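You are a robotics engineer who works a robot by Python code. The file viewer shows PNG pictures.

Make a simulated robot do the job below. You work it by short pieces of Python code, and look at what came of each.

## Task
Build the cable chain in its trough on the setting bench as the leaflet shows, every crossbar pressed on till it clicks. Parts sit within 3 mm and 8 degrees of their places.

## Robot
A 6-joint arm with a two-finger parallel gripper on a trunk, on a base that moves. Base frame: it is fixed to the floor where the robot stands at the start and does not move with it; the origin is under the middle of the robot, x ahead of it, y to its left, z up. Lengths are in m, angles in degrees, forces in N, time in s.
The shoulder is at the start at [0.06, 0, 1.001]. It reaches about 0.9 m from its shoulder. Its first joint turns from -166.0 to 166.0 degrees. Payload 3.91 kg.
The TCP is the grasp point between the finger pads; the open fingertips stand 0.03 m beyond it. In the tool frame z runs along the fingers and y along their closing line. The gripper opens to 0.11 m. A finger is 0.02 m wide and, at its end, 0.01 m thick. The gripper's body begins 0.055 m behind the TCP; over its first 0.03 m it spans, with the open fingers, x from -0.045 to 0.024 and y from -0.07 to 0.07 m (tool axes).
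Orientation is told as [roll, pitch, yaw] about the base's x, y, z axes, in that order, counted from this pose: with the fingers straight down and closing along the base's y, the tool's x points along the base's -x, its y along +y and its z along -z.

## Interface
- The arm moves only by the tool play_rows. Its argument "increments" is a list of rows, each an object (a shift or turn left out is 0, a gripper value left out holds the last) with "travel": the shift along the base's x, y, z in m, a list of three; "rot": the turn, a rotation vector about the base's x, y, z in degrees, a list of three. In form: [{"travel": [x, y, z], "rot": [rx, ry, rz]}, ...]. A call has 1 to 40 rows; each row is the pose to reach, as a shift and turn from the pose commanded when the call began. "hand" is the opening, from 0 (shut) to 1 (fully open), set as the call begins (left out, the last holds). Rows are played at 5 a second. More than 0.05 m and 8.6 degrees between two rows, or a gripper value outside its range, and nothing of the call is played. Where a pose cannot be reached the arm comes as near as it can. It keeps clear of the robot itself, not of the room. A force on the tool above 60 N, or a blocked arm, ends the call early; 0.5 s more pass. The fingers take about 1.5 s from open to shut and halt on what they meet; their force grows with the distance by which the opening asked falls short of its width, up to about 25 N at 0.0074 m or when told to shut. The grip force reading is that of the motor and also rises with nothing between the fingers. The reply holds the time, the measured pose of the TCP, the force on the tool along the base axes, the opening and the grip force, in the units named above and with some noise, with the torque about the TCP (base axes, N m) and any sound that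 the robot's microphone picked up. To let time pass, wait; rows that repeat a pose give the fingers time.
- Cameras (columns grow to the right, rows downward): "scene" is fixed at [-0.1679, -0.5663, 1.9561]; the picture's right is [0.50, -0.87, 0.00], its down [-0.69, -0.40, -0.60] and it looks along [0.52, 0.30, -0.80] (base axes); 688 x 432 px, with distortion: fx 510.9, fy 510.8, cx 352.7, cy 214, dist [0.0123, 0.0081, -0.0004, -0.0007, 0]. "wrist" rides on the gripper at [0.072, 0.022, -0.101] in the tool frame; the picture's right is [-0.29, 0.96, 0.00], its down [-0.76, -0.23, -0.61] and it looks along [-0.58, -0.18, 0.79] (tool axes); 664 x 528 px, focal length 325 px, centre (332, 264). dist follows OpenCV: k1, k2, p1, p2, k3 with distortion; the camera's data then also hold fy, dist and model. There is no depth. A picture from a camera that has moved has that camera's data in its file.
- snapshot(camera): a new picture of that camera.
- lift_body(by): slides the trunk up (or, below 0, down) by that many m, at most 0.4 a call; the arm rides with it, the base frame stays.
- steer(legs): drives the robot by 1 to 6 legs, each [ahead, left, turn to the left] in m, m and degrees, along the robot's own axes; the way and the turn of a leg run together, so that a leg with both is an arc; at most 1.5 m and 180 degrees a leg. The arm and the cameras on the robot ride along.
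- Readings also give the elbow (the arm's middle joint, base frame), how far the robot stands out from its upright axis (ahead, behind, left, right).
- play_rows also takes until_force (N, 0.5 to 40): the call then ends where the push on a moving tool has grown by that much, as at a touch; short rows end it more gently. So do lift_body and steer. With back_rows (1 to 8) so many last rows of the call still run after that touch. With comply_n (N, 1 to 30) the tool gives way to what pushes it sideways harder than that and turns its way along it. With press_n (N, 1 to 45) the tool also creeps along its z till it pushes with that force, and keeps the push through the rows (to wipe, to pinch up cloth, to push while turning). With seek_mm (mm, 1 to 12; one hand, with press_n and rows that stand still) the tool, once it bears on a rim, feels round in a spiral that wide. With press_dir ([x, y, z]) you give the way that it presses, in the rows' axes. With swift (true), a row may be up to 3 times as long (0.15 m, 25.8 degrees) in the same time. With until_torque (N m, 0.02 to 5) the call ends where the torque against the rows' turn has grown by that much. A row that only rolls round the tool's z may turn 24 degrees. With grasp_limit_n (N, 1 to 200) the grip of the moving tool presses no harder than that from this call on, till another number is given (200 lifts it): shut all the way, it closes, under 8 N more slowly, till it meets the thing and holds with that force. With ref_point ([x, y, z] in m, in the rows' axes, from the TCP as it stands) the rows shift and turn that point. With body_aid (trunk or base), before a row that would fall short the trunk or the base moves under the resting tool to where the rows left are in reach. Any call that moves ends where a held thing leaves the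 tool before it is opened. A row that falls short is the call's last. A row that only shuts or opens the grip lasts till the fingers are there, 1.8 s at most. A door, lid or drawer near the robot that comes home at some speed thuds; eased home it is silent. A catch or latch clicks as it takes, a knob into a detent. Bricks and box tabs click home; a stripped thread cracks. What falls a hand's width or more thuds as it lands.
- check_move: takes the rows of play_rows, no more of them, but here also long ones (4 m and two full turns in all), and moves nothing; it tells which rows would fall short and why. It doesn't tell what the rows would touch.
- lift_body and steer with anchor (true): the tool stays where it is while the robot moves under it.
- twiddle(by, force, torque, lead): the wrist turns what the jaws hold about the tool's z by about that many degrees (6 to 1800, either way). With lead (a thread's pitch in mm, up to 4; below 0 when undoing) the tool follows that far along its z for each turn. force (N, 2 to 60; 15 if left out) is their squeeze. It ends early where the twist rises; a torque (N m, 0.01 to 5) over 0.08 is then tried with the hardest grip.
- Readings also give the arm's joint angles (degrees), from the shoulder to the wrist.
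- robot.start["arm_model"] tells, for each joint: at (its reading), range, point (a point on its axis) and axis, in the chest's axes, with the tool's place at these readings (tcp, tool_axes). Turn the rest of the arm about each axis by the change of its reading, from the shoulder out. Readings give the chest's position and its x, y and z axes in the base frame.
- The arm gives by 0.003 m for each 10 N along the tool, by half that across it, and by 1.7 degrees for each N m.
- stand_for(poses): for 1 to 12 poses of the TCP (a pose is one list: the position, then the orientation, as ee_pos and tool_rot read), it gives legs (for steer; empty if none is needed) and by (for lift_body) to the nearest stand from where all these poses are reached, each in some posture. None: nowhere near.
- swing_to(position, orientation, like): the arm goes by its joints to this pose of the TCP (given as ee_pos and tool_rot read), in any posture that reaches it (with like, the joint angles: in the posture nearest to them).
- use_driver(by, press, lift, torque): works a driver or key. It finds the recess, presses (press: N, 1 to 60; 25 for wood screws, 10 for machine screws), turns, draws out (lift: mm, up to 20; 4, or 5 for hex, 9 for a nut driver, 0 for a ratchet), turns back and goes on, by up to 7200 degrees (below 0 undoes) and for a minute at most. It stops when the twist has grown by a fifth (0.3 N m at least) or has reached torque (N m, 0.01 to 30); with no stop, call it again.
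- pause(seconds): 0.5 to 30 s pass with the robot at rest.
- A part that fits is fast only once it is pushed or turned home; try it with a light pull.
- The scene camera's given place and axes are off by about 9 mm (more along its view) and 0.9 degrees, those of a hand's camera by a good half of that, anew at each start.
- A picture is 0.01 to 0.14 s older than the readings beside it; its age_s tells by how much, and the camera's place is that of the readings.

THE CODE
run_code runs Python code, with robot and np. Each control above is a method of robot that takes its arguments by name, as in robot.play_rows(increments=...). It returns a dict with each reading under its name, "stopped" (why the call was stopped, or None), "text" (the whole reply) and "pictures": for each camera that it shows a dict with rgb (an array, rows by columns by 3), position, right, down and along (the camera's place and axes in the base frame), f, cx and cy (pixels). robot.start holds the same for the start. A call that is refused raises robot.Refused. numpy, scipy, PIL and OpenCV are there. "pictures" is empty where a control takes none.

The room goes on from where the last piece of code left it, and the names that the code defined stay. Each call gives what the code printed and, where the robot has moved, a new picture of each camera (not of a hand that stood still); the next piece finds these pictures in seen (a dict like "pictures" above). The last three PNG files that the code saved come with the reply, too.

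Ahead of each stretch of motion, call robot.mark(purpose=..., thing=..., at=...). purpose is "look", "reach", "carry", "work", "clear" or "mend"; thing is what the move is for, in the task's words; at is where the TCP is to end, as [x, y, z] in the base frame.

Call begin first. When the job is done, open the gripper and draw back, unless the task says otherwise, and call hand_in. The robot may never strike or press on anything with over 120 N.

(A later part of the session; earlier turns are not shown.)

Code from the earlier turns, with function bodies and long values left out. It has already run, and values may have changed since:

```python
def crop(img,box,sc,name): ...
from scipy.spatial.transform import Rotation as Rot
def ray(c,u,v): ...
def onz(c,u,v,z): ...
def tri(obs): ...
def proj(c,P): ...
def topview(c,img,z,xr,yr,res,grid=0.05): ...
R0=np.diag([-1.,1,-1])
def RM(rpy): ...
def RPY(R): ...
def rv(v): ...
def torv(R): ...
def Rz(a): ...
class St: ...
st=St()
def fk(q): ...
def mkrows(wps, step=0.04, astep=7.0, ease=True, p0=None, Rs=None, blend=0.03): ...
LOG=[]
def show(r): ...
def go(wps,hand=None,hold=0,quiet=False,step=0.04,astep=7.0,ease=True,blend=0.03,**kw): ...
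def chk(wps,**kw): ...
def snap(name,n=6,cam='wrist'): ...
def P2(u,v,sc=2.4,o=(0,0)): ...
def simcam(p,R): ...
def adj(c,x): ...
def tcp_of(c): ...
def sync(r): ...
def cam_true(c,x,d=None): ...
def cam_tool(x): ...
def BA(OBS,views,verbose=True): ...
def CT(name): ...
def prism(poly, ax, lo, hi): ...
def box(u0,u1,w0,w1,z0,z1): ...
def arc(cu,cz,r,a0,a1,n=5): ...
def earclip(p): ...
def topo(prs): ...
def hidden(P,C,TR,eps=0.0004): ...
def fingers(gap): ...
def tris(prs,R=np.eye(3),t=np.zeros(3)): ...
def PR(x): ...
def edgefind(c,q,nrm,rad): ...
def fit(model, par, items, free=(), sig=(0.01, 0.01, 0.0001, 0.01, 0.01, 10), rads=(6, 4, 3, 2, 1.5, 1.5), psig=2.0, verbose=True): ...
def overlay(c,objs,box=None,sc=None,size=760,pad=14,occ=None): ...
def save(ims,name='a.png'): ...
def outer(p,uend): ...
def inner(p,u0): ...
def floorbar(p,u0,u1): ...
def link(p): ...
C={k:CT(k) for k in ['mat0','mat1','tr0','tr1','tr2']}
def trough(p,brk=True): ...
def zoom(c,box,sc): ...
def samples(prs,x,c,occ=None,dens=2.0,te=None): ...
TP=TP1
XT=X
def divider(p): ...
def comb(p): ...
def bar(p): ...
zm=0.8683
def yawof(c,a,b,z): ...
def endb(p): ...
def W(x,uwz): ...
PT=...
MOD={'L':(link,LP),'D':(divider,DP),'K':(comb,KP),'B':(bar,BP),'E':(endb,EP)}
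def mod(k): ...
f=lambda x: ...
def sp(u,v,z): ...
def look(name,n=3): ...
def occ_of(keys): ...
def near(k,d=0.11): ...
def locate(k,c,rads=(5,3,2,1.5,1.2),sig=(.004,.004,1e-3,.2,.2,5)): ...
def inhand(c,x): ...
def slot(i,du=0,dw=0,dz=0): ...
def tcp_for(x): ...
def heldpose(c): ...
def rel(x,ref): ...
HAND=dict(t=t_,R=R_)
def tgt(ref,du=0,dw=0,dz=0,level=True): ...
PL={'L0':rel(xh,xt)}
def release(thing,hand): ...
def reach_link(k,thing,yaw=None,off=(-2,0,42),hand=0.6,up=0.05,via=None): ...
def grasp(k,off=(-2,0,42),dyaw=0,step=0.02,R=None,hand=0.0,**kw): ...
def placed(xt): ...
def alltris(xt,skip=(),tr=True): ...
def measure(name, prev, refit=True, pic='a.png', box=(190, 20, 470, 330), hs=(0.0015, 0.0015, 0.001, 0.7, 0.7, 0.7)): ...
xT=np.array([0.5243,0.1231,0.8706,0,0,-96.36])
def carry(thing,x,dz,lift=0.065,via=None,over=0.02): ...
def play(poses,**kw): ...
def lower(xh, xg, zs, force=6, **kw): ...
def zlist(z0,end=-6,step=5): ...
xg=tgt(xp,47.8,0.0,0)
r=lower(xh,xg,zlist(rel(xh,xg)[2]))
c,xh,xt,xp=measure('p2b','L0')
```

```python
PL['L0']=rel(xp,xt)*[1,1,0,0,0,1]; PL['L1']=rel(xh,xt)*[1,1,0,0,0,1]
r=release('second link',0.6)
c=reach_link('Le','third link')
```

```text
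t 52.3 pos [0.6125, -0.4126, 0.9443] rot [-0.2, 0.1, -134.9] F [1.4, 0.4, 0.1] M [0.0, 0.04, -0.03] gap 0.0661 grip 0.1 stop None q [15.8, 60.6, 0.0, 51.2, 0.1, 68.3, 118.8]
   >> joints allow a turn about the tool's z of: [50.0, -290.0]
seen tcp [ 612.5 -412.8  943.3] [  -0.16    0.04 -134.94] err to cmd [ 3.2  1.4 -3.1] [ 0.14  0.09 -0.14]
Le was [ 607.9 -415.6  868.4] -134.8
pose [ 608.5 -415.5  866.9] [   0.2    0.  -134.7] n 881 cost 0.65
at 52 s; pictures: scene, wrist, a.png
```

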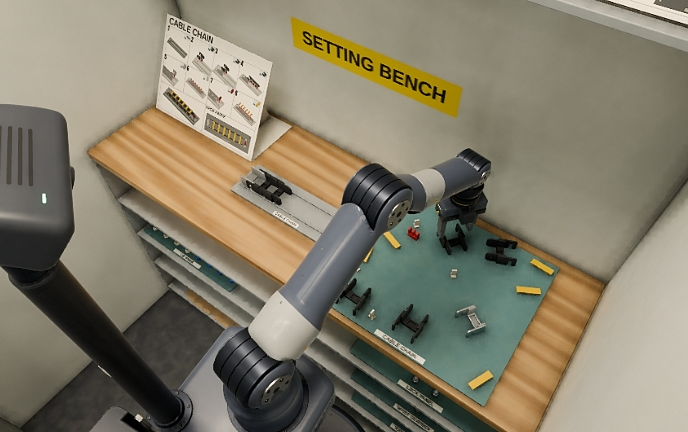

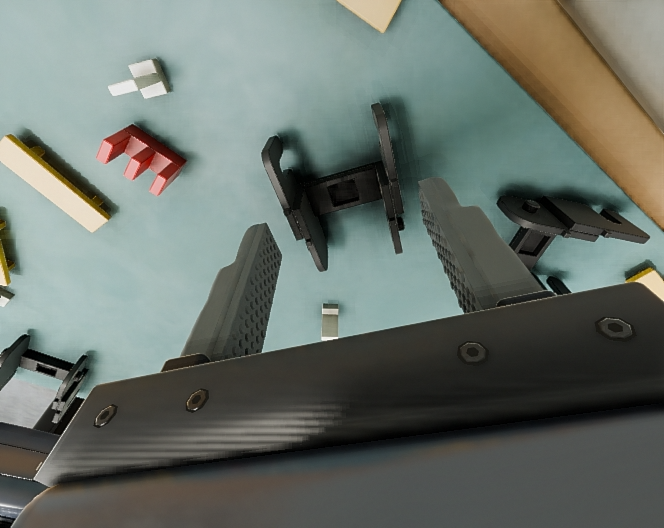

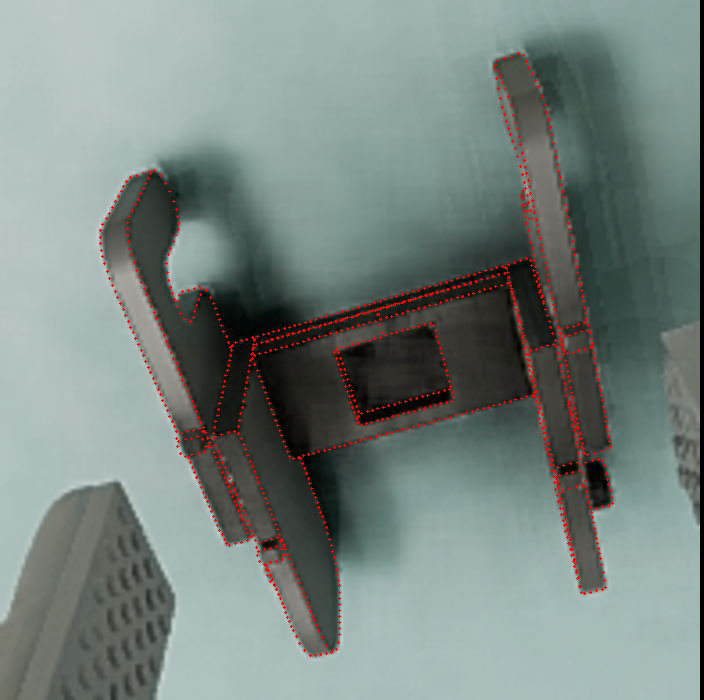

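```python
_tr=trough
def trough(p,brk=True): return _tr(p,brk)+[box(p['la0'],p['la1'],p['lw0'],p['lw1'],0,0.3)]
for uv in [(661,245),(309,302)]: print(rel(np.r_[onz(C['tr0'],*P2(*uv),XT[0][2]),0,0,0],XT[0])[:3])
a=rel(np.r_[onz(C['tr0'],*P2(661,245),XT[0][2]),0,0,0],XT[0]); b=rel(np.r_[onz(C['tr0'],*P2(309,302),XT[0][2]),0,0,0],XT[0])
TP.update(la0=a[0],la1=b[0],lw0=a[1],lw1=b[1])
TP1,X=fit(trough,TP,[dict(x=XT[0],cams=[C['tr0']]),dict(x=XT[1],cams=[C['tr1']])],free=['la0','la1','lw0','lw1'],sig=(.001,.001,7e-4,.1,.1,.3),rads=(2,1.5,1.2)); TP.update(TP1)
c,x=grasp('Le')
r=carry('third link',slot(2),37)
c,xh,xt,xp=measure('p3','L1')
```

```text
[ 79.32018746 -56.20588472  -0.17370754]
[163.20714022 -44.33838764  -0.10186955]
{'la0': 79.65, 'la1': 162.45, 'lw0': -56.39, 'lw1': -44.3}
pose [524.6 122.6 872.7] [ -0.3  -0.  -96.4] n 3255 cost 0.37
pose [523.7 122.9 871.5] [  0.   -0.3 -96.4] n 3255 cost 0.37
t 54.4 pos [0.6078, -0.415, 0.9122] rot [0.2, -0.2, -134.4] F [-0.3, 1.5, 0.2] M [0.0, -0.01, 0.0] gap 0.0562 grip 25.1 stop None q [16.0, 62.7, 0.0, 53.3, -0.2, 63.9, 118.3]
   >> mean force: [0.07, -0.09, 0.17]
   >> joints allow a turn about the tool's z of: [50.0, -290.0]
seen tcp [ 607.7 -413.9  910.5] [   0.14   -0.02 -134.44] err to cmd [-2.2  0.1  1.6] [-0.11 -0.09  0.25]
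pose [ 607.2 -414.7  867.1] [   0.4   -0.  -134.4] n 1062 cost 0.69
in hand [-0.99  0.09 43.33] [-0.3   0.01 -0.03]
t 58.4 pos [0.5126, 0.0265, 0.9511] rot [-0.5, 0.0, -96.5] F [0.9, 0.5, -0.5] M [0.0, -0.01, 0.03] gap 0.0562 grip 24.8 stop None q [-29.6, 52.7, 0.0, 65.6, 0.3, 62.0, 125.8]
   >> joints allow a turn about the tool's z of: [40.0, -290.0]
seen tcp [512.8  25.7 950.2] [ -0.42  -0.2  -96.62] err to cmd [-1.1 -3.  -0.7] [-0.17  0.15 -0.23]
slip [ 0.08 -0.03 -0.13 -0.04  0.02 -0.  ]
pose [524.6 121.8 871.3] [  0.1  -0.2 -96.5] n 453 cost 0.46
pose [519.5  76.  870.8] [  0.7   0.  -96.4] n 744 cost 0.8
prev in trough [46.13  0.04 -0.62  0.61  0.24  0.1 ] 
held in trough [98.22 -1.21 35.14 -0.23  0.05 -0.14] 
held in prev [51.95 -1.39 35.96 -0.16 -0.17 -0.24]
at 58 s; pictures: scene, wrist, a.png
```

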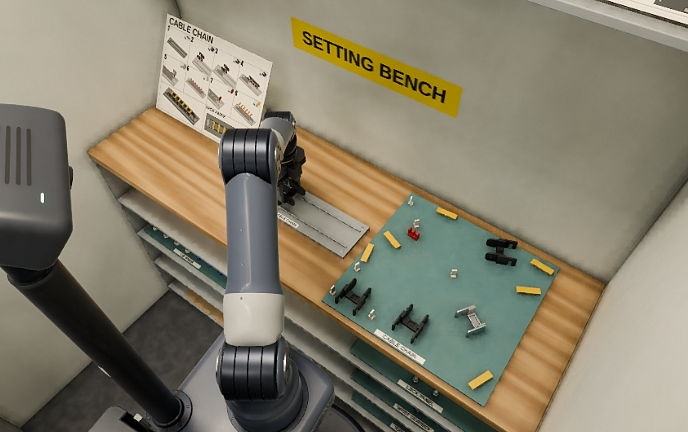

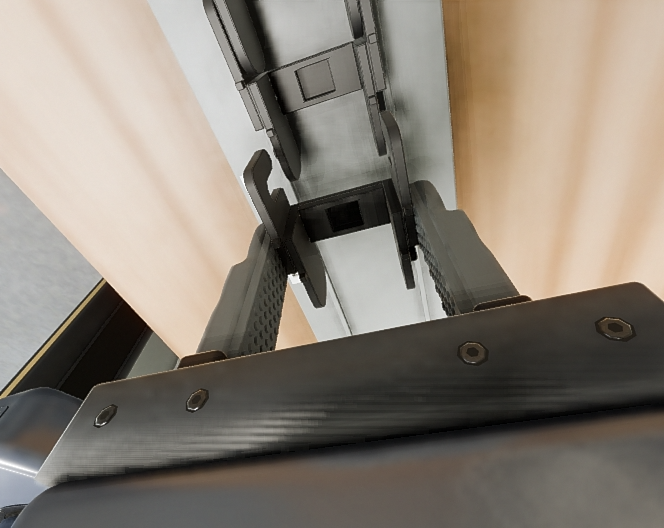

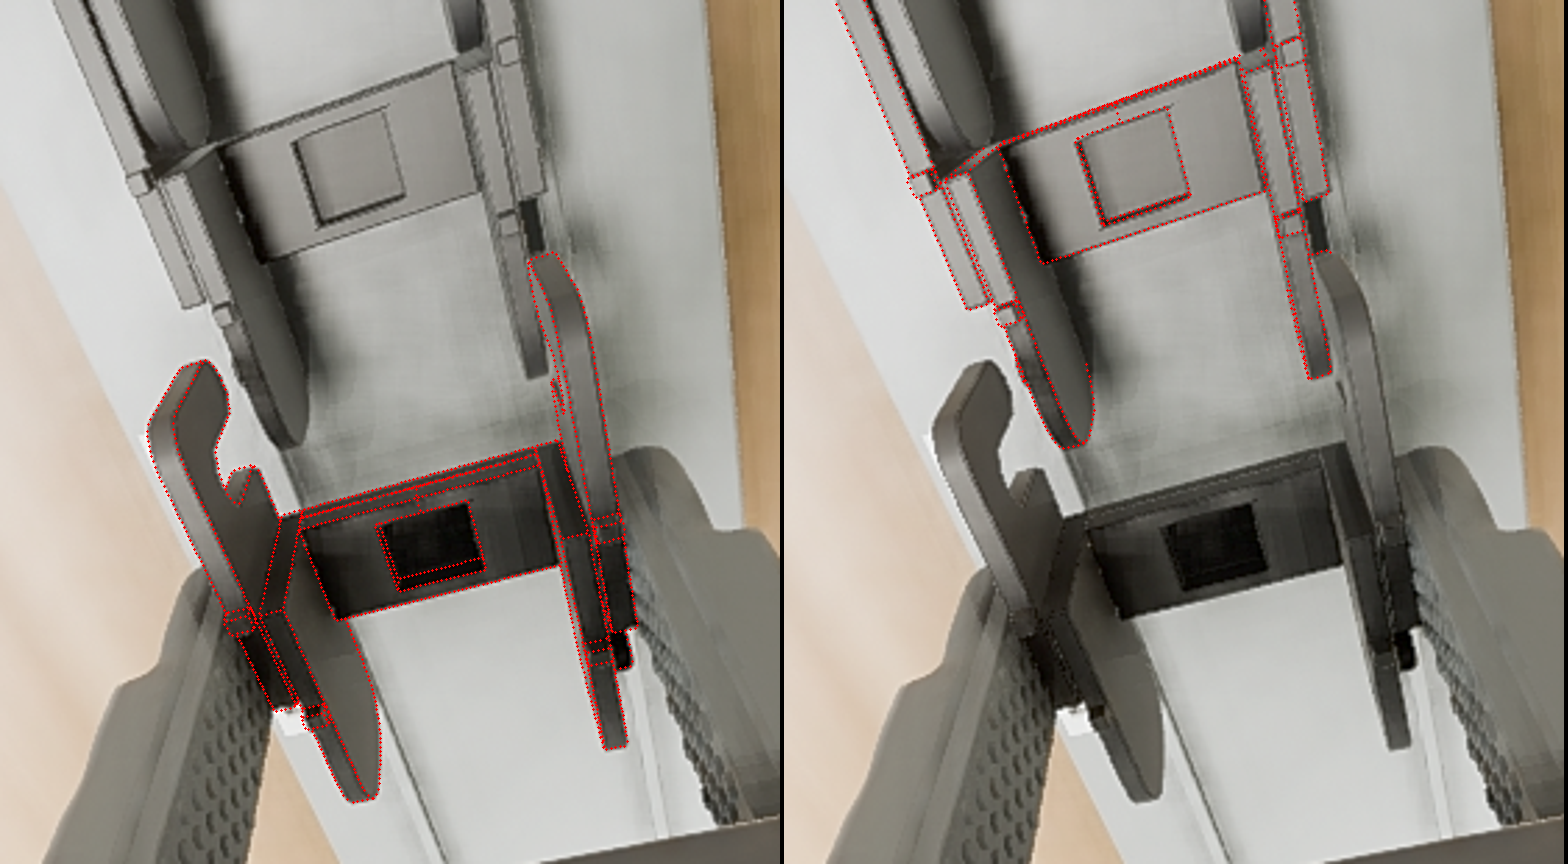

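```python
def goal_from(xp,xt,du,dw=0,h=18):
    x=np.array(xp,float); x[:2]=W(xp,(0,0,h))[:2]; x[3:5]=0; x[5]=(xp[5]+xt[5])/2; x[2]=(xp[2]+xt[2])/2
    return tgt(x,du,dw,0)
PL['L1']=rel(xp,xt)*[1,1,0,0,0,1]
xg=goal_from(xp,xt,48.9); print(rel(xh,xg).round(2))
z0=rel(xh,xg)[2]
r=lower(xh,xg,[z0]+zlist(z0-0.5))
c,xh,xt,xp=measure('p3b','L1')
```

```text
[ 3.04 -1.13 35.73 -0.16 -0.17 -0.19]
t 61.4 pos [0.5141, 0.0278, 0.9152] rot [-0.3, 0.1, -96.4] F [-1.3, 0.8, 0.1] M [0.02, 0.05, 0.06] gap 0.0562 grip 24.9 stop stopped in row 11: the force on the tool changed by as much as was asked; the commanded pose now lies on the row's line, as far along as the tool got q [-29.8, 56.3, 0.0, 65.7, 0.3, 58.0, 125.8]
   >> joints allow a turn about the tool's z of: [40.0, -290.0]
   >> stopped in row 11: the force on the tool changed by as much as was asked; the commanded pose now lies on the row's line, as far along as the tool got
seen tcp [514.4  28.8 915. ] [ -0.21   0.17 -96.45] err to cmd [ 0.3  1.  -0.2] [ 0.06 -0.1  -0.05]
slip [ 0.1  -0.02 -0.14  0.03  0.1   0.06]
pose [524.1 122.9 871.4] [ -0.2  -0.1 -96.3] n 381 cost 0.37
pose [519.   75.9 870.3] [  0.1   0.4 -96.6] n 939 cost 0.71
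prev in trough [47.3   0.13 -1.11  0.28  0.54 -0.23] 
held in trough [95.65  0.65 -0.15  0.31  0.42 -0.04] 
held in prev [48.34  0.72  1.05  0.09  0.31  0.19]
at 61 s; pictures: scene, wrist, a.png
```

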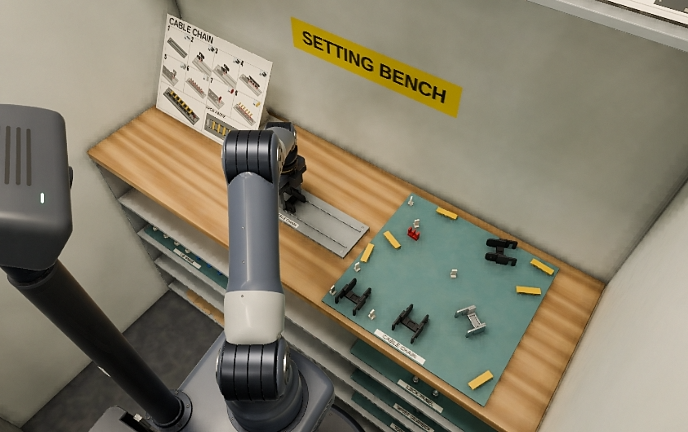

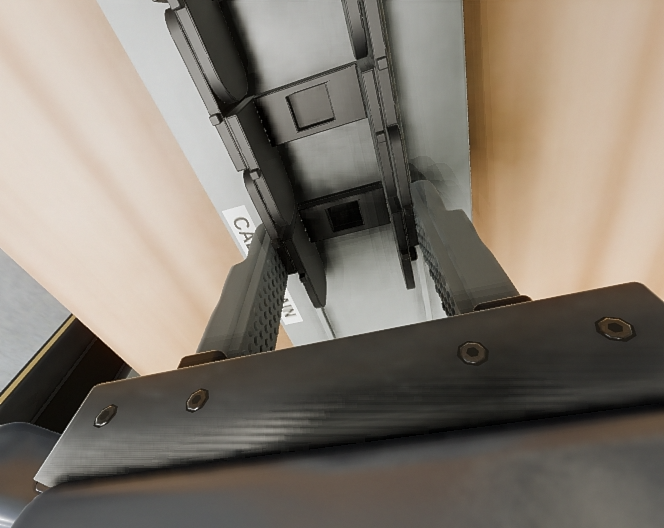

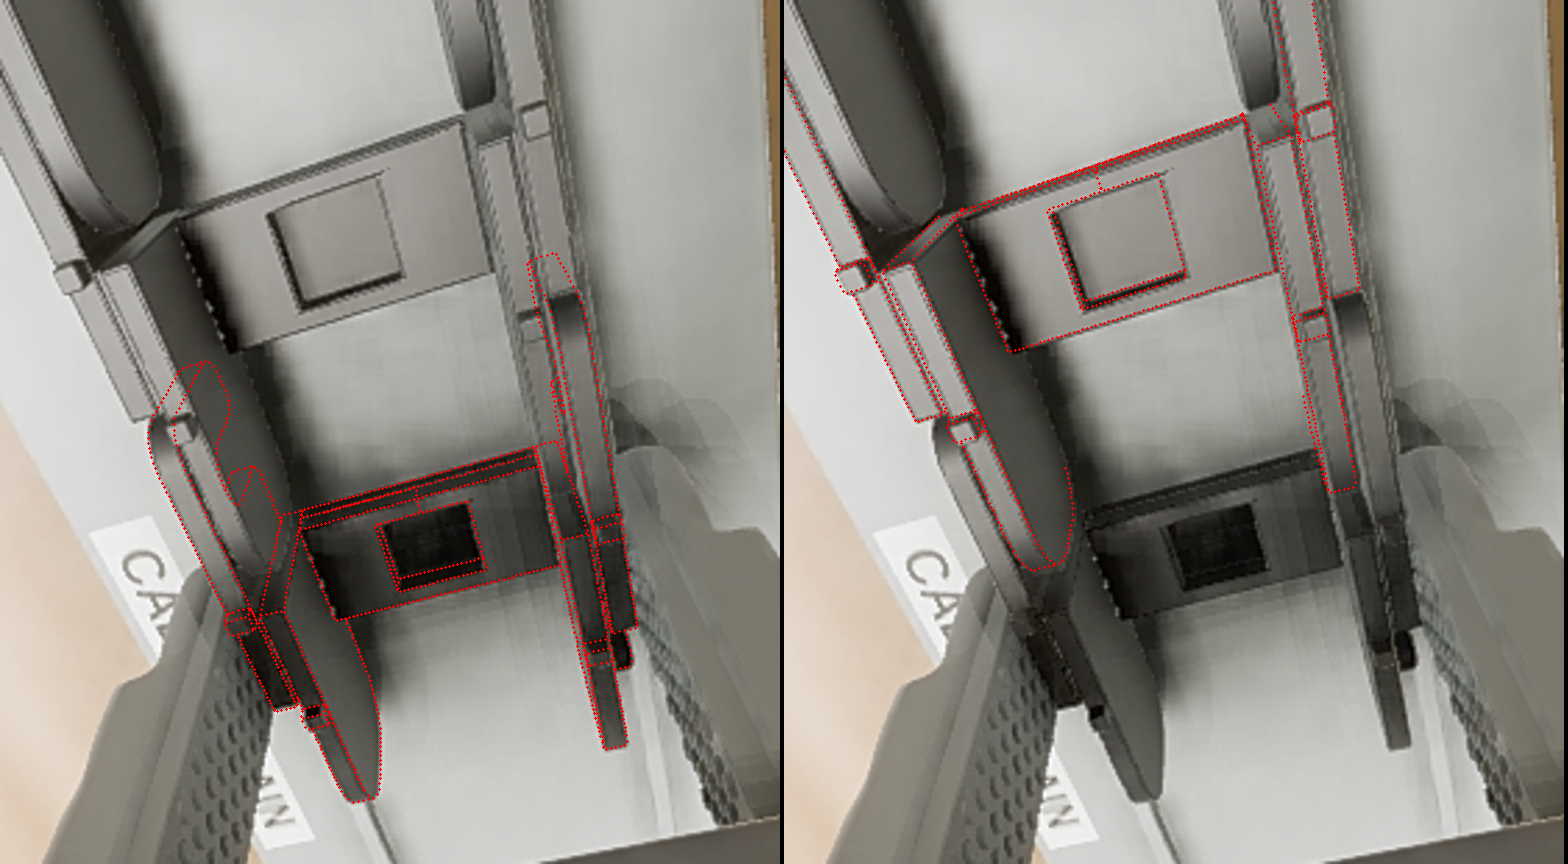

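```python
PL['L1']=rel(xp,xt)*[1,1,0,0,0,1]; PL['L2']=rel(xh,xt)*[1,1,0,0,0,1]
r=release('third link',0.6)
c=reach_link('La','fourth link')
```

```text
t 66.6 pos [0.344, -0.4205, 0.9478] rot [0.0, 0.0, -9.0] F [-0.3, 0.5, 0.0] M [0.0, -0.02, 0.01] gap 0.0659 grip 0.1 stop None q [28.8, 30.6, 0.0, 108.4, 0.1, 40.9, -20.1]
   >> joints allow a turn about the tool's z of: [190.0, -150.0]
seen tcp [ 345.7 -419.4  947.4] [ 0.12  0.12 -8.98] err to cmd [1.1 1.3 1.1] [ 0.14  0.1  -0.18]
La was [ 346.6 -421.   868.3] -8.8
pose [ 346.5 -421.2  867.2] [ 0.   0.2 -8.8] n 878 cost 0.53
at 67 s; pictures: scene, wrist, a.png
```

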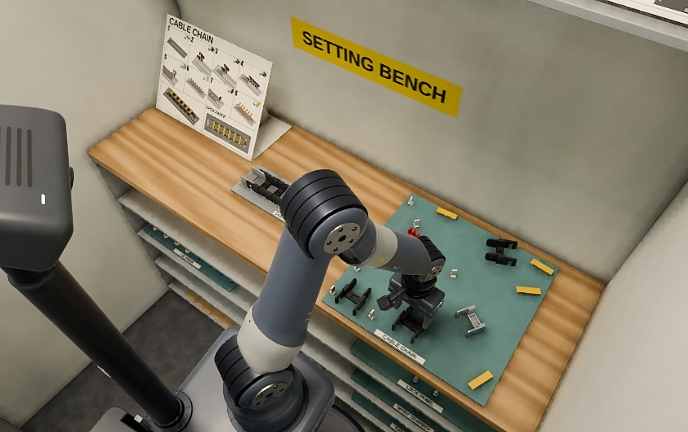

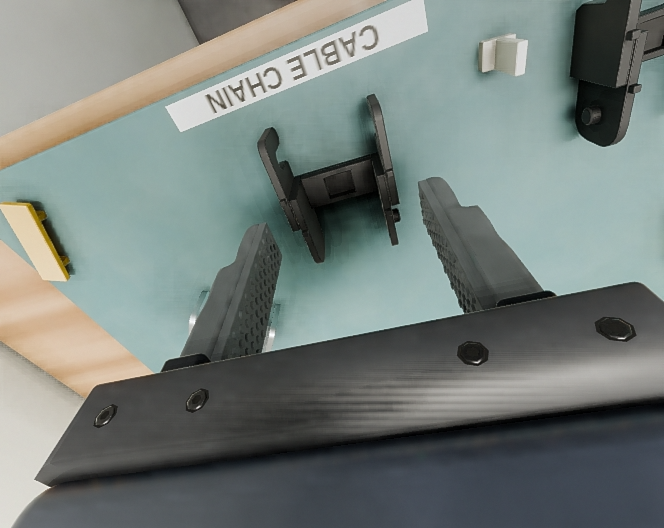

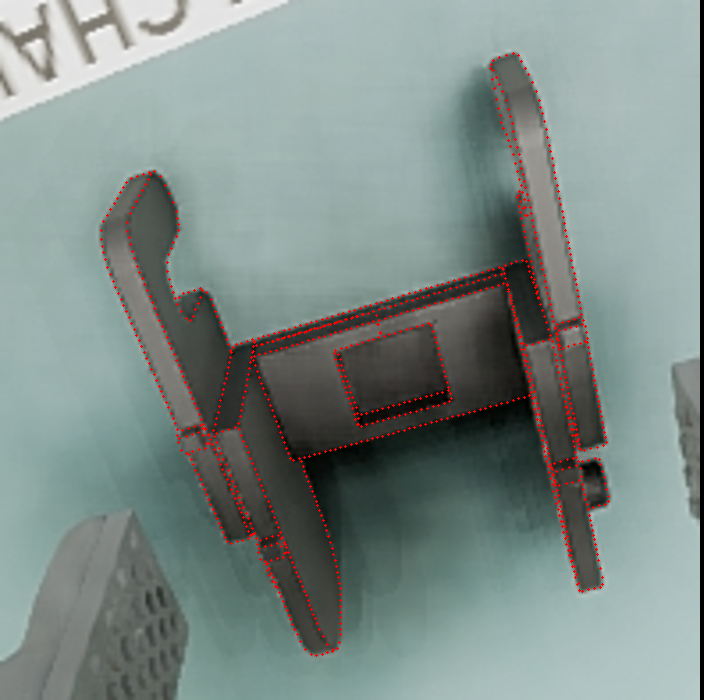

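```python
c,x=grasp('La')
r=carry('fourth link',slot(3),37.5)
c,xh,xt,xp=measure('p4','L2')
xg=goal_from(xp,xt,48.3); print(rel(xh,xg).round(2))
```

```text
t 68.8 pos [0.3449, -0.4202, 0.9067] rot [-0.4, -0.3, -8.4] F [0.2, -0.2, 1.5] M [-0.02, -0.06, -0.01] gap 0.056 grip 24.7 stop None q [28.8, 36.7, 0.0, 109.4, -0.4, 33.5, -20.2]
   >> mean force: [-0.26, -0.09, 0.83]
   >> joints allow a turn about the tool's z of: [190.0, -150.0]
seen tcp [ 345.8 -420.2  907.2] [-0.37 -0.2  -8.5 ] err to cmd [ 1.3  0.7 -2. ] [-0.4  -0.14  0.27]
pose [ 346.4 -420.5  867.5] [-0.1  0.1 -8.4] n 1087 cost 0.65
in hand [-0.5   0.06 39.68] [-0.25  0.33 -0.08]
t 73.3 pos [0.5055, -0.021, 0.9505] rot [-0.1, -0.5, -96.2] F [0.3, 0.4, 0.1] M [-0.01, -0.02, 0.0] gap 0.056 grip 25.1 stop None q [-25.7, 49.1, 0.0, 72.9, -0.4, 58.3, 122.0]
   >> joints allow a turn about the tool's z of: [50.0, -290.0]
seen tcp [505.5 -21.8 950.2] [  0.04  -0.52 -96.3 ] err to cmd [-3.  -2.5  2.5] [-0.21 -0.27  0.14]
slip [ 0.17 -0.06 -0.1  -0.03  0.01  0.16]
pose [524.1 123.1 872.3] [  0.1   0.  -96.3] n 587 cost 0.39
pose [514.1  26.7 871.9] [  0.1   0.  -96.4] n 802 cost 0.7
prev in trough [96.9   0.72 -0.35 -0.05 -0.   -0.11] 
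held in trough [147.05  -2.35  38.27   0.12  -0.21   0.27] 
held in prev [50.18 -3.07 38.58  0.26 -0.17  0.38]
[ 1.87 -3.09 38.38  0.26 -0.17  0.33]
at 73 s; pictures: scene, wrist, a.png
```

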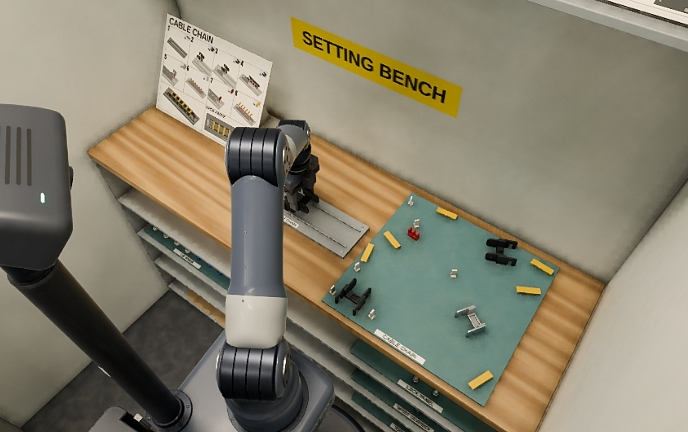

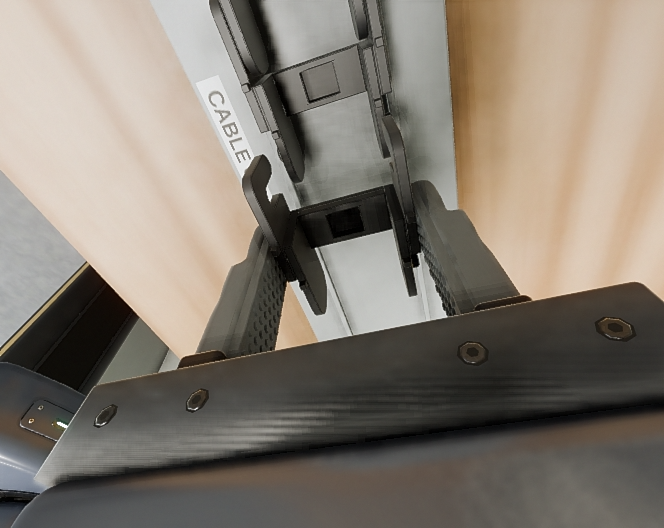

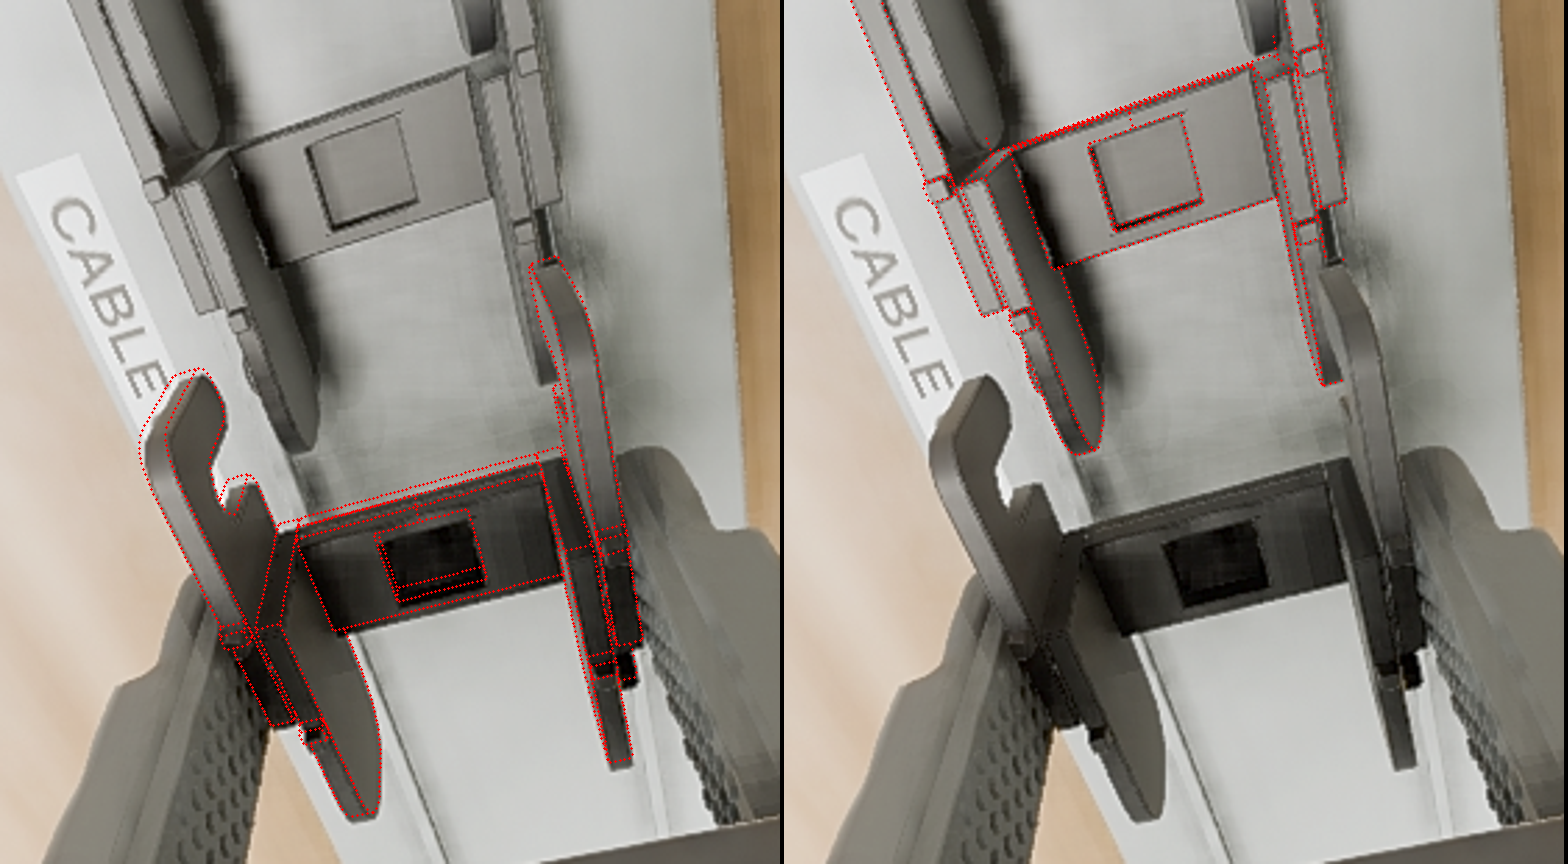

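```python
def score(prs,x,c,occ=None):
    a,b,t,q,nr=samples(prs,x,c,occ); d,w=edgefind(c,q,nr,1.5); return float(np.mean(w*np.exp(-0.5*(d/0.5)**2)))
def mfit(k,x,c,occ,sig,offs=((0,0,0),(1.5,0,0),(-1.5,0,0),(0,1,0),(0,-1,0)),rads=(3,2,1.5,1.2)):
    f,p=MOD[k[0]]; res=[]
    for o_ in offs:
        x0=np.array(x,float); x0[:3]=W(x,o_)
        _,X=fit(f,p,[dict(x=x0,cams=[c],occ=occ)],rads=rads,sig=sig,verbose=False); res.append((score(f(p),X[0],c,occ),X[0]))
    res.sort(key=lambda r:-r[0]); print(k,'scores',[(round(s_,3),rel(x_,x)[:3].round(1).tolist()) for s_,x_ in res]); return res[0][1]
def analyse(c,prev,pic='a.png',box=(190,20,470,330),hs=(.0015,.0015,1e-3,.7,.7,.7),refit=True):
    k=HAND['k']; xh=heldpose(c)
    if refit:
        xh=mfit(k,xh,c,alltris(xT),hs); t_,R_=inhand(c,xh); HAND.update(t=t_,R=R_); print('in hand',(t_*1000).round(2),torv(R_@R0.T).round(2))
    oc=tris(mod(k),PR(xh),xh[:3])
    _,X=fit(trough,TP,[dict(x=xT,cams=[c],occ=np.vstack([oc,alltris(xT,tr=False)]))],rads=(4,3,2,1.5,1.2),sig=(.001,.001,1e-3,.15,.15,.2),verbose=False); xt=X[0]
    xp=dict(placed(xt))[prev]; oc2=np.vstack([oc,alltris(xt,skip=(prev,))])
    xp=mfit(prev,xp,c,oc2,(.0015,.0015,7e-4,.15,.15,1))
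    print('trough',rel(xt,xT).round(2),'\nprev in trough',rel(xp,xt).round(2),'\nheld in trough',rel(xh,xt).round(2),'\nheld in prev',rel(xh,tgt(xp)).round(2))
    if pic: save([overlay(c,[(mod(k),xh)],box=box,sc=780/(box[2]-box[0]),occ=alltris(xt)),overlay(c,[(mod(prev),xp)],box=box,sc=780/(box[2]-box[0]),occ=oc2)],pic)
    return c,xh,xt,xp
def measure(name,prev,**kw): return analyse(look(name),prev,**kw)
c,xh,xt,xp=analyse(c,'L2')
```

```text
La scores [(0.573, [1.3, 0.0, 0.3]), (0.447, [-0.0, 0.0, 0.0]), (0.447, [0.0, 0.0, -0.0]), (0.438, [0.1, -0.1, -0.1]), (0.368, [-1.2, -0.0, 0.1])]
in hand [-1.94  0.04 39.52] [-0.27  0.47 -0.1 ]
L2 scores [(0.627, [1.2, 0.1, -0.3]), (0.626, [1.2, 0.2, -0.2]), (0.624, [1.2, 0.1, -0.3]), (0.573, [1.3, -0.2, -1.5]), (0.372, [-1.6, 0.0, -0.3])]
trough [ 0.   -0.25  1.72  0.14  0.04  0.04] 
prev in trough [96.89  0.73 -0.32 -0.06 -0.06 -0.11] 
held in trough [148.31  -2.31  38.53   0.18  -0.08   0.12] 
held in prev [51.45 -3.04 38.8   0.32 -0.04  0.23]
at 73 s; pictures: a.png
```

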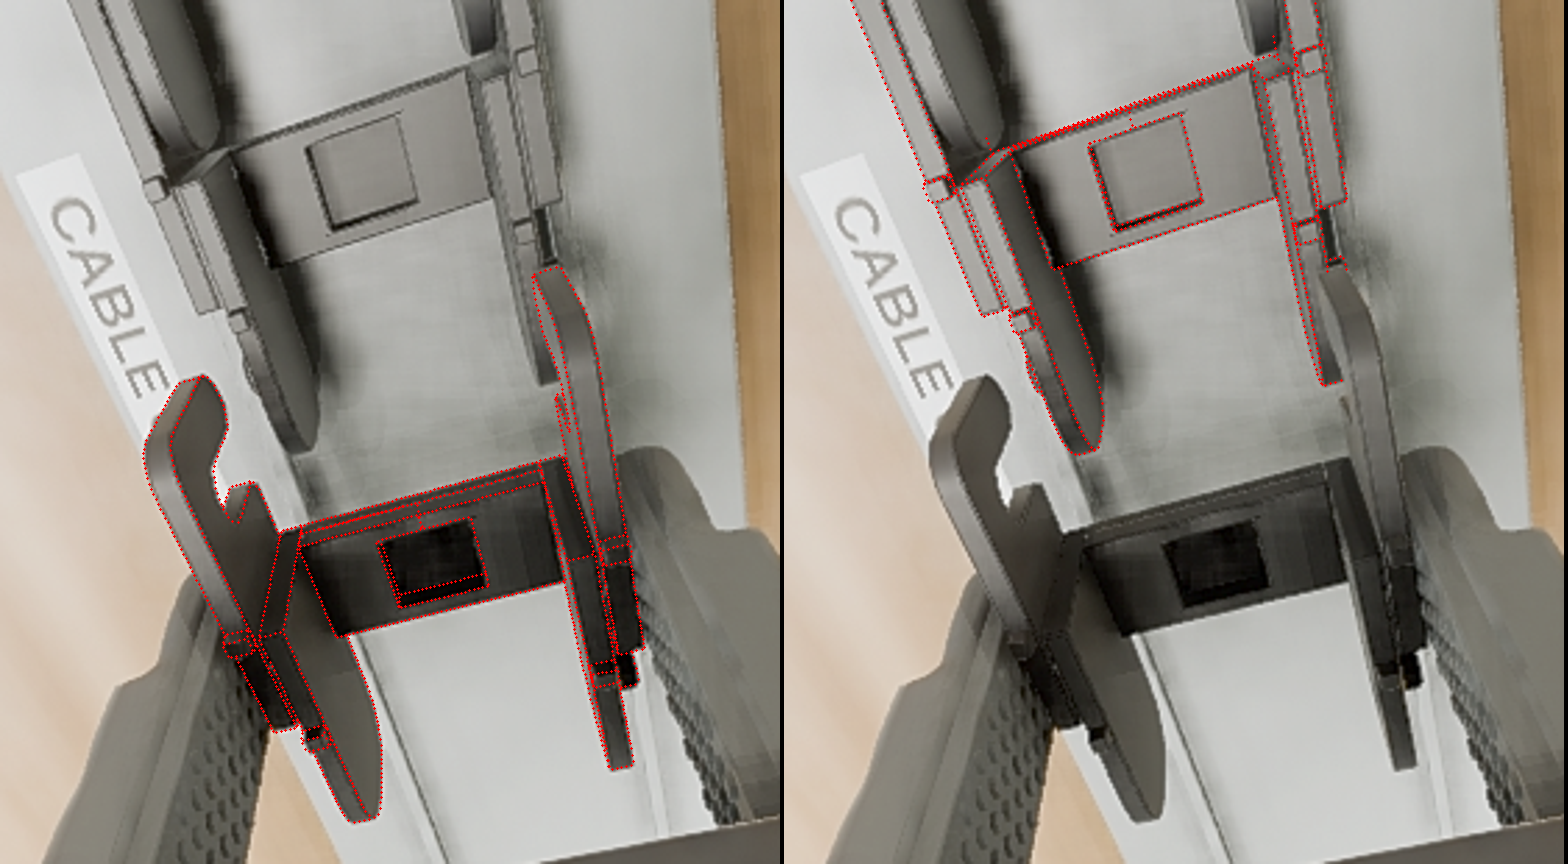

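```python
PL['L2']=rel(xp,xt)*[1,1,0,0,0,1]
def pitch_for(xp,xt,i):
    return float(np.clip(48*i-0.3+0.5-rel(xp,xt)[0],47.3,48.9))
def seat_link(name,i,prev,xh,xt,xp):
    xg=goal_from(xp,xt,pitch_for(xp,xt,i)); e=rel(xh,xg); print('e',e.round(2))
    if abs(e[1])>1.3 or abs(e[0])>3.5:
        r=play([tcp_for(tgt(xg,dz=(e[2]+33.5)/2)),tcp_for(tgt(xg,dz=33.5))])
        c,xh,xt,xp=measure(name+'a',prev,refit=False,pic=None)
        xg=goal_from(xp,xt,pitch_for(xp,xt,i)); e=rel(xh,xg); print('e',e.round(2))
        if abs(e[1])>1.3: return c,xh,xt,xp
    r=lower(xh,xg,zlist(e[2]))
    return measure(name+'b',prev)
c,xh,xt,xp=seat_link('p4',3,'L2',xh,xt,xp)
```

```text
e [ 4.15 -3.06 38.61  0.32 -0.04  0.18]
t 74.1 pos [0.5091, -0.0168, 0.945] rot [-0.3, -0.2, -96.7] F [0.8, 0.4, 0.2] M [0.01, 0.02, 0.0] gap 0.056 grip 24.8 stop None q [-25.8, 50.3, 0.0, 71.5, 0.1, 58.6, 122.3]
   >> joints allow a turn about the tool's z of: [50.0, -290.0]
seen tcp [510.  -17.1 945.4] [ -0.27  -0.09 -96.84] err to cmd [0.8 1.  0.3] [ 0.38 -0.05 -0.36]
L2 scores [(0.638, [-1.6, -0.0, -1.4]), (0.541, [-0.6, -0.7, -2.2]), (0.531, [-0.4, -0.1, -1.7]), (0.48, [1.6, -0.0, -1.6]), (0.474, [-0.6, 0.2, -0.1])]
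trough [ 0.94  0.27  2.14  0.16  0.13 -0.02] 
prev in trough [95.3   0.72 -1.43  0.84  0.23  0.02] 
held in trough [141.88   1.02  33.49  -0.15   0.25  -0.37] 
held in prev [46.66  0.19 34.82  0.01  0.38 -0.39]
e [-2.35  0.51 34.    0.01  0.38 -0.38]
t 76.7 pos [0.508, -0.0179, 0.912] rot [-0.4, -0.6, -96.3] F [-0.3, 1.4, 0.0] M [0.08, 0.08, -0.07] gap 0.056 grip 24.9 stop stopped in row 10: the force on the tool changed by as much as was asked; the commanded pose now lies on the row's line, as far along as the tool got q [-25.8, 53.6, 0.0, 72.2, -0.4, 54.6, 122.0]
   >> joints allow a turn about the tool's z of: [50.0, -290.0]
   >> stopped in row 10: the force on the tool changed by as much as was asked; the commanded pose now lies on the row's line, as far along as the tool got
seen tcp [508.6 -19.  911.7] [ -0.32  -0.54 -96.26] err to cmd [ 0.6 -1.1 -0.3] [ 0.05 -0.09  0.04]
La scores [(0.565, [0.2, -0.2, -0.3]), (0.563, [0.2, -0.2, -0.3]), (0.556, [0.3, -0.2, -0.4]), (0.545, [-0.1, 0.6, 0.3]), (0.467, [-1.3, -0.2, -0.4])]
in hand [-2.12 -0.14 39.8 ] [ 0.02  0.53 -0.19]
L2 scores [(0.51, [0.2, -0.9, 2.5]), (0.414, [1.7, 0.2, -2.8]), (0.353, [0.6, 0.1, -2.7]), (0.304, [-0.8, -0.0, -3.5]), (0.304, [0.5, 0.9, -1.7])]
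trough [ 0.01  0.41 -1.91  0.01 -0.12 -0.17] 
prev in trough [97.1  -0.21  2.53  0.42 -0.09 -0.21] 
held in trough [145.5   -0.18   2.93  -0.35   0.12   0.45] 
held in prev [48.4   0.21  0.51 -0.34 -0.01  0.66]
at 77 s; pictures: scene, wrist, a.png
```

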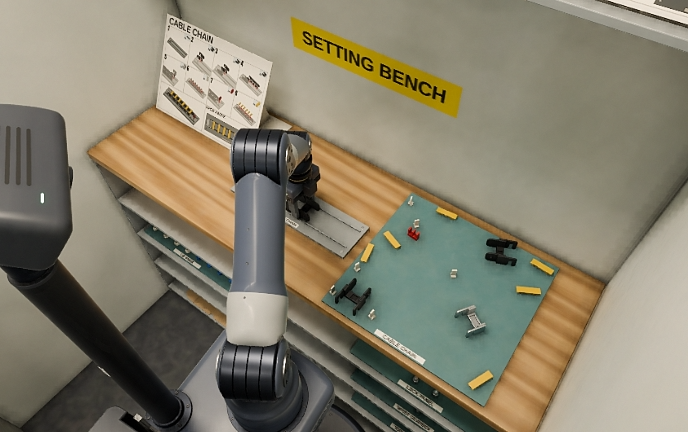

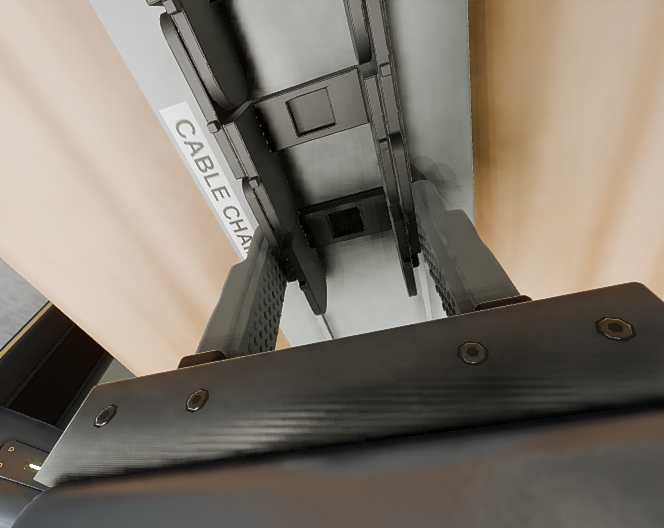

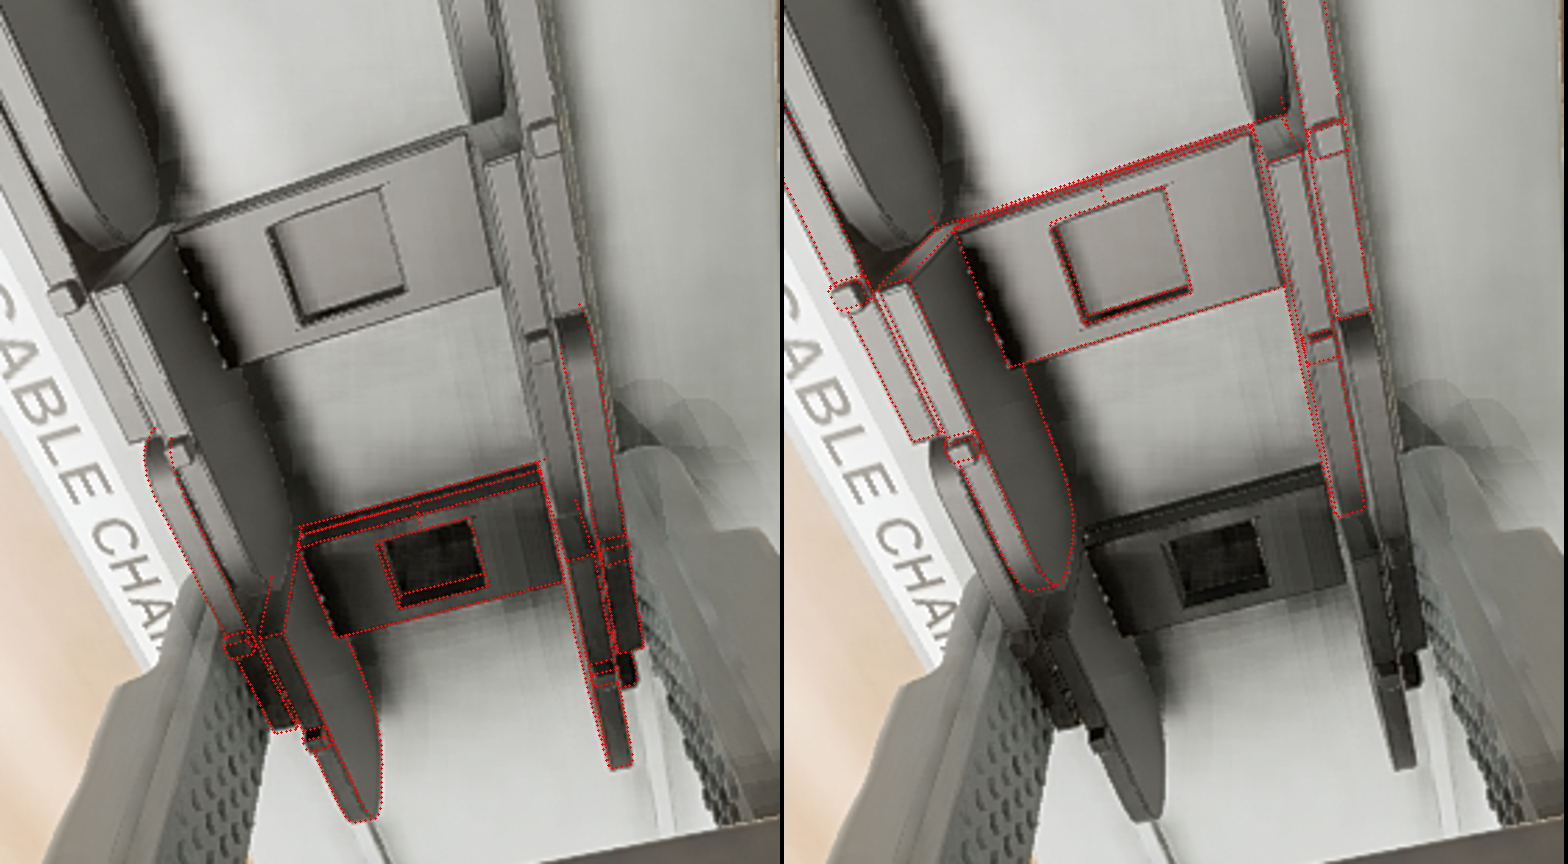

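```python
xT[2]=0.8715
PL['L2']=np.array([96.2,0.4,0,0,0,-0.2]); PL['L3']=np.array([144.6,0.3,0,0,0,0.3])
r=release('fourth link',0.6)
c=reach_link('Lb','fifth link')
for k in ('D5','D6'): locate(k,c,rads=(4,3,2,1.5,1.2),sig=(.003,.003,1e-3,.1,.1,10)); print(rel(PT[k],PT['Lb']).round(1))
save([overlay(c,[(mod(k),PT[k]) for k in ('Lb','D5','D6')],box=(180,50,520,300),sc=4)])
```

```text
t 81.7 pos [0.3403, -0.2715, 0.9432] rot [-0.1, -0.1, -7.5] F [0.0, 0.2, -0.5] M [0.05, -0.03, 0.03] gap 0.0663 grip 0.1 stop None q [4.7, 26.3, 0.0, 117.3, 0.0, 36.3, 2.5]
   >> joints allow a turn about the tool's z of: [170.0, -170.0]
seen tcp [ 341.3 -272.1  944.1] [ 0.16  0.01 -7.49] err to cmd [ 0.3 -0.2 -2.2] [ 0.16 -0.01  0.01]
Lb was [ 343.  -272.2  868.3] -7.5
pose [ 342.4 -270.6  867.8] [ 0.1  0.2 -7.4] n 889 cost 0.52
D5 was [ 321.8 -331.8  868.3] 168.4
pose [ 321.2 -330.5  867.8] [  0.   -0.  167.2] n 114 cost 0.37
[-13.3 -62.1   0.1  -0.2   0.2 174.6]
D6 was [ 332.9 -219.2  868.3] 8.5
pose [ 332.5 -218.3  868.7] [0.  0.  4.1] n 120 cost 0.95
[-16.6  50.6   0.7  -0.1  -0.2  11.6]
at 82 s; pictures: scene, wrist, a.png
```

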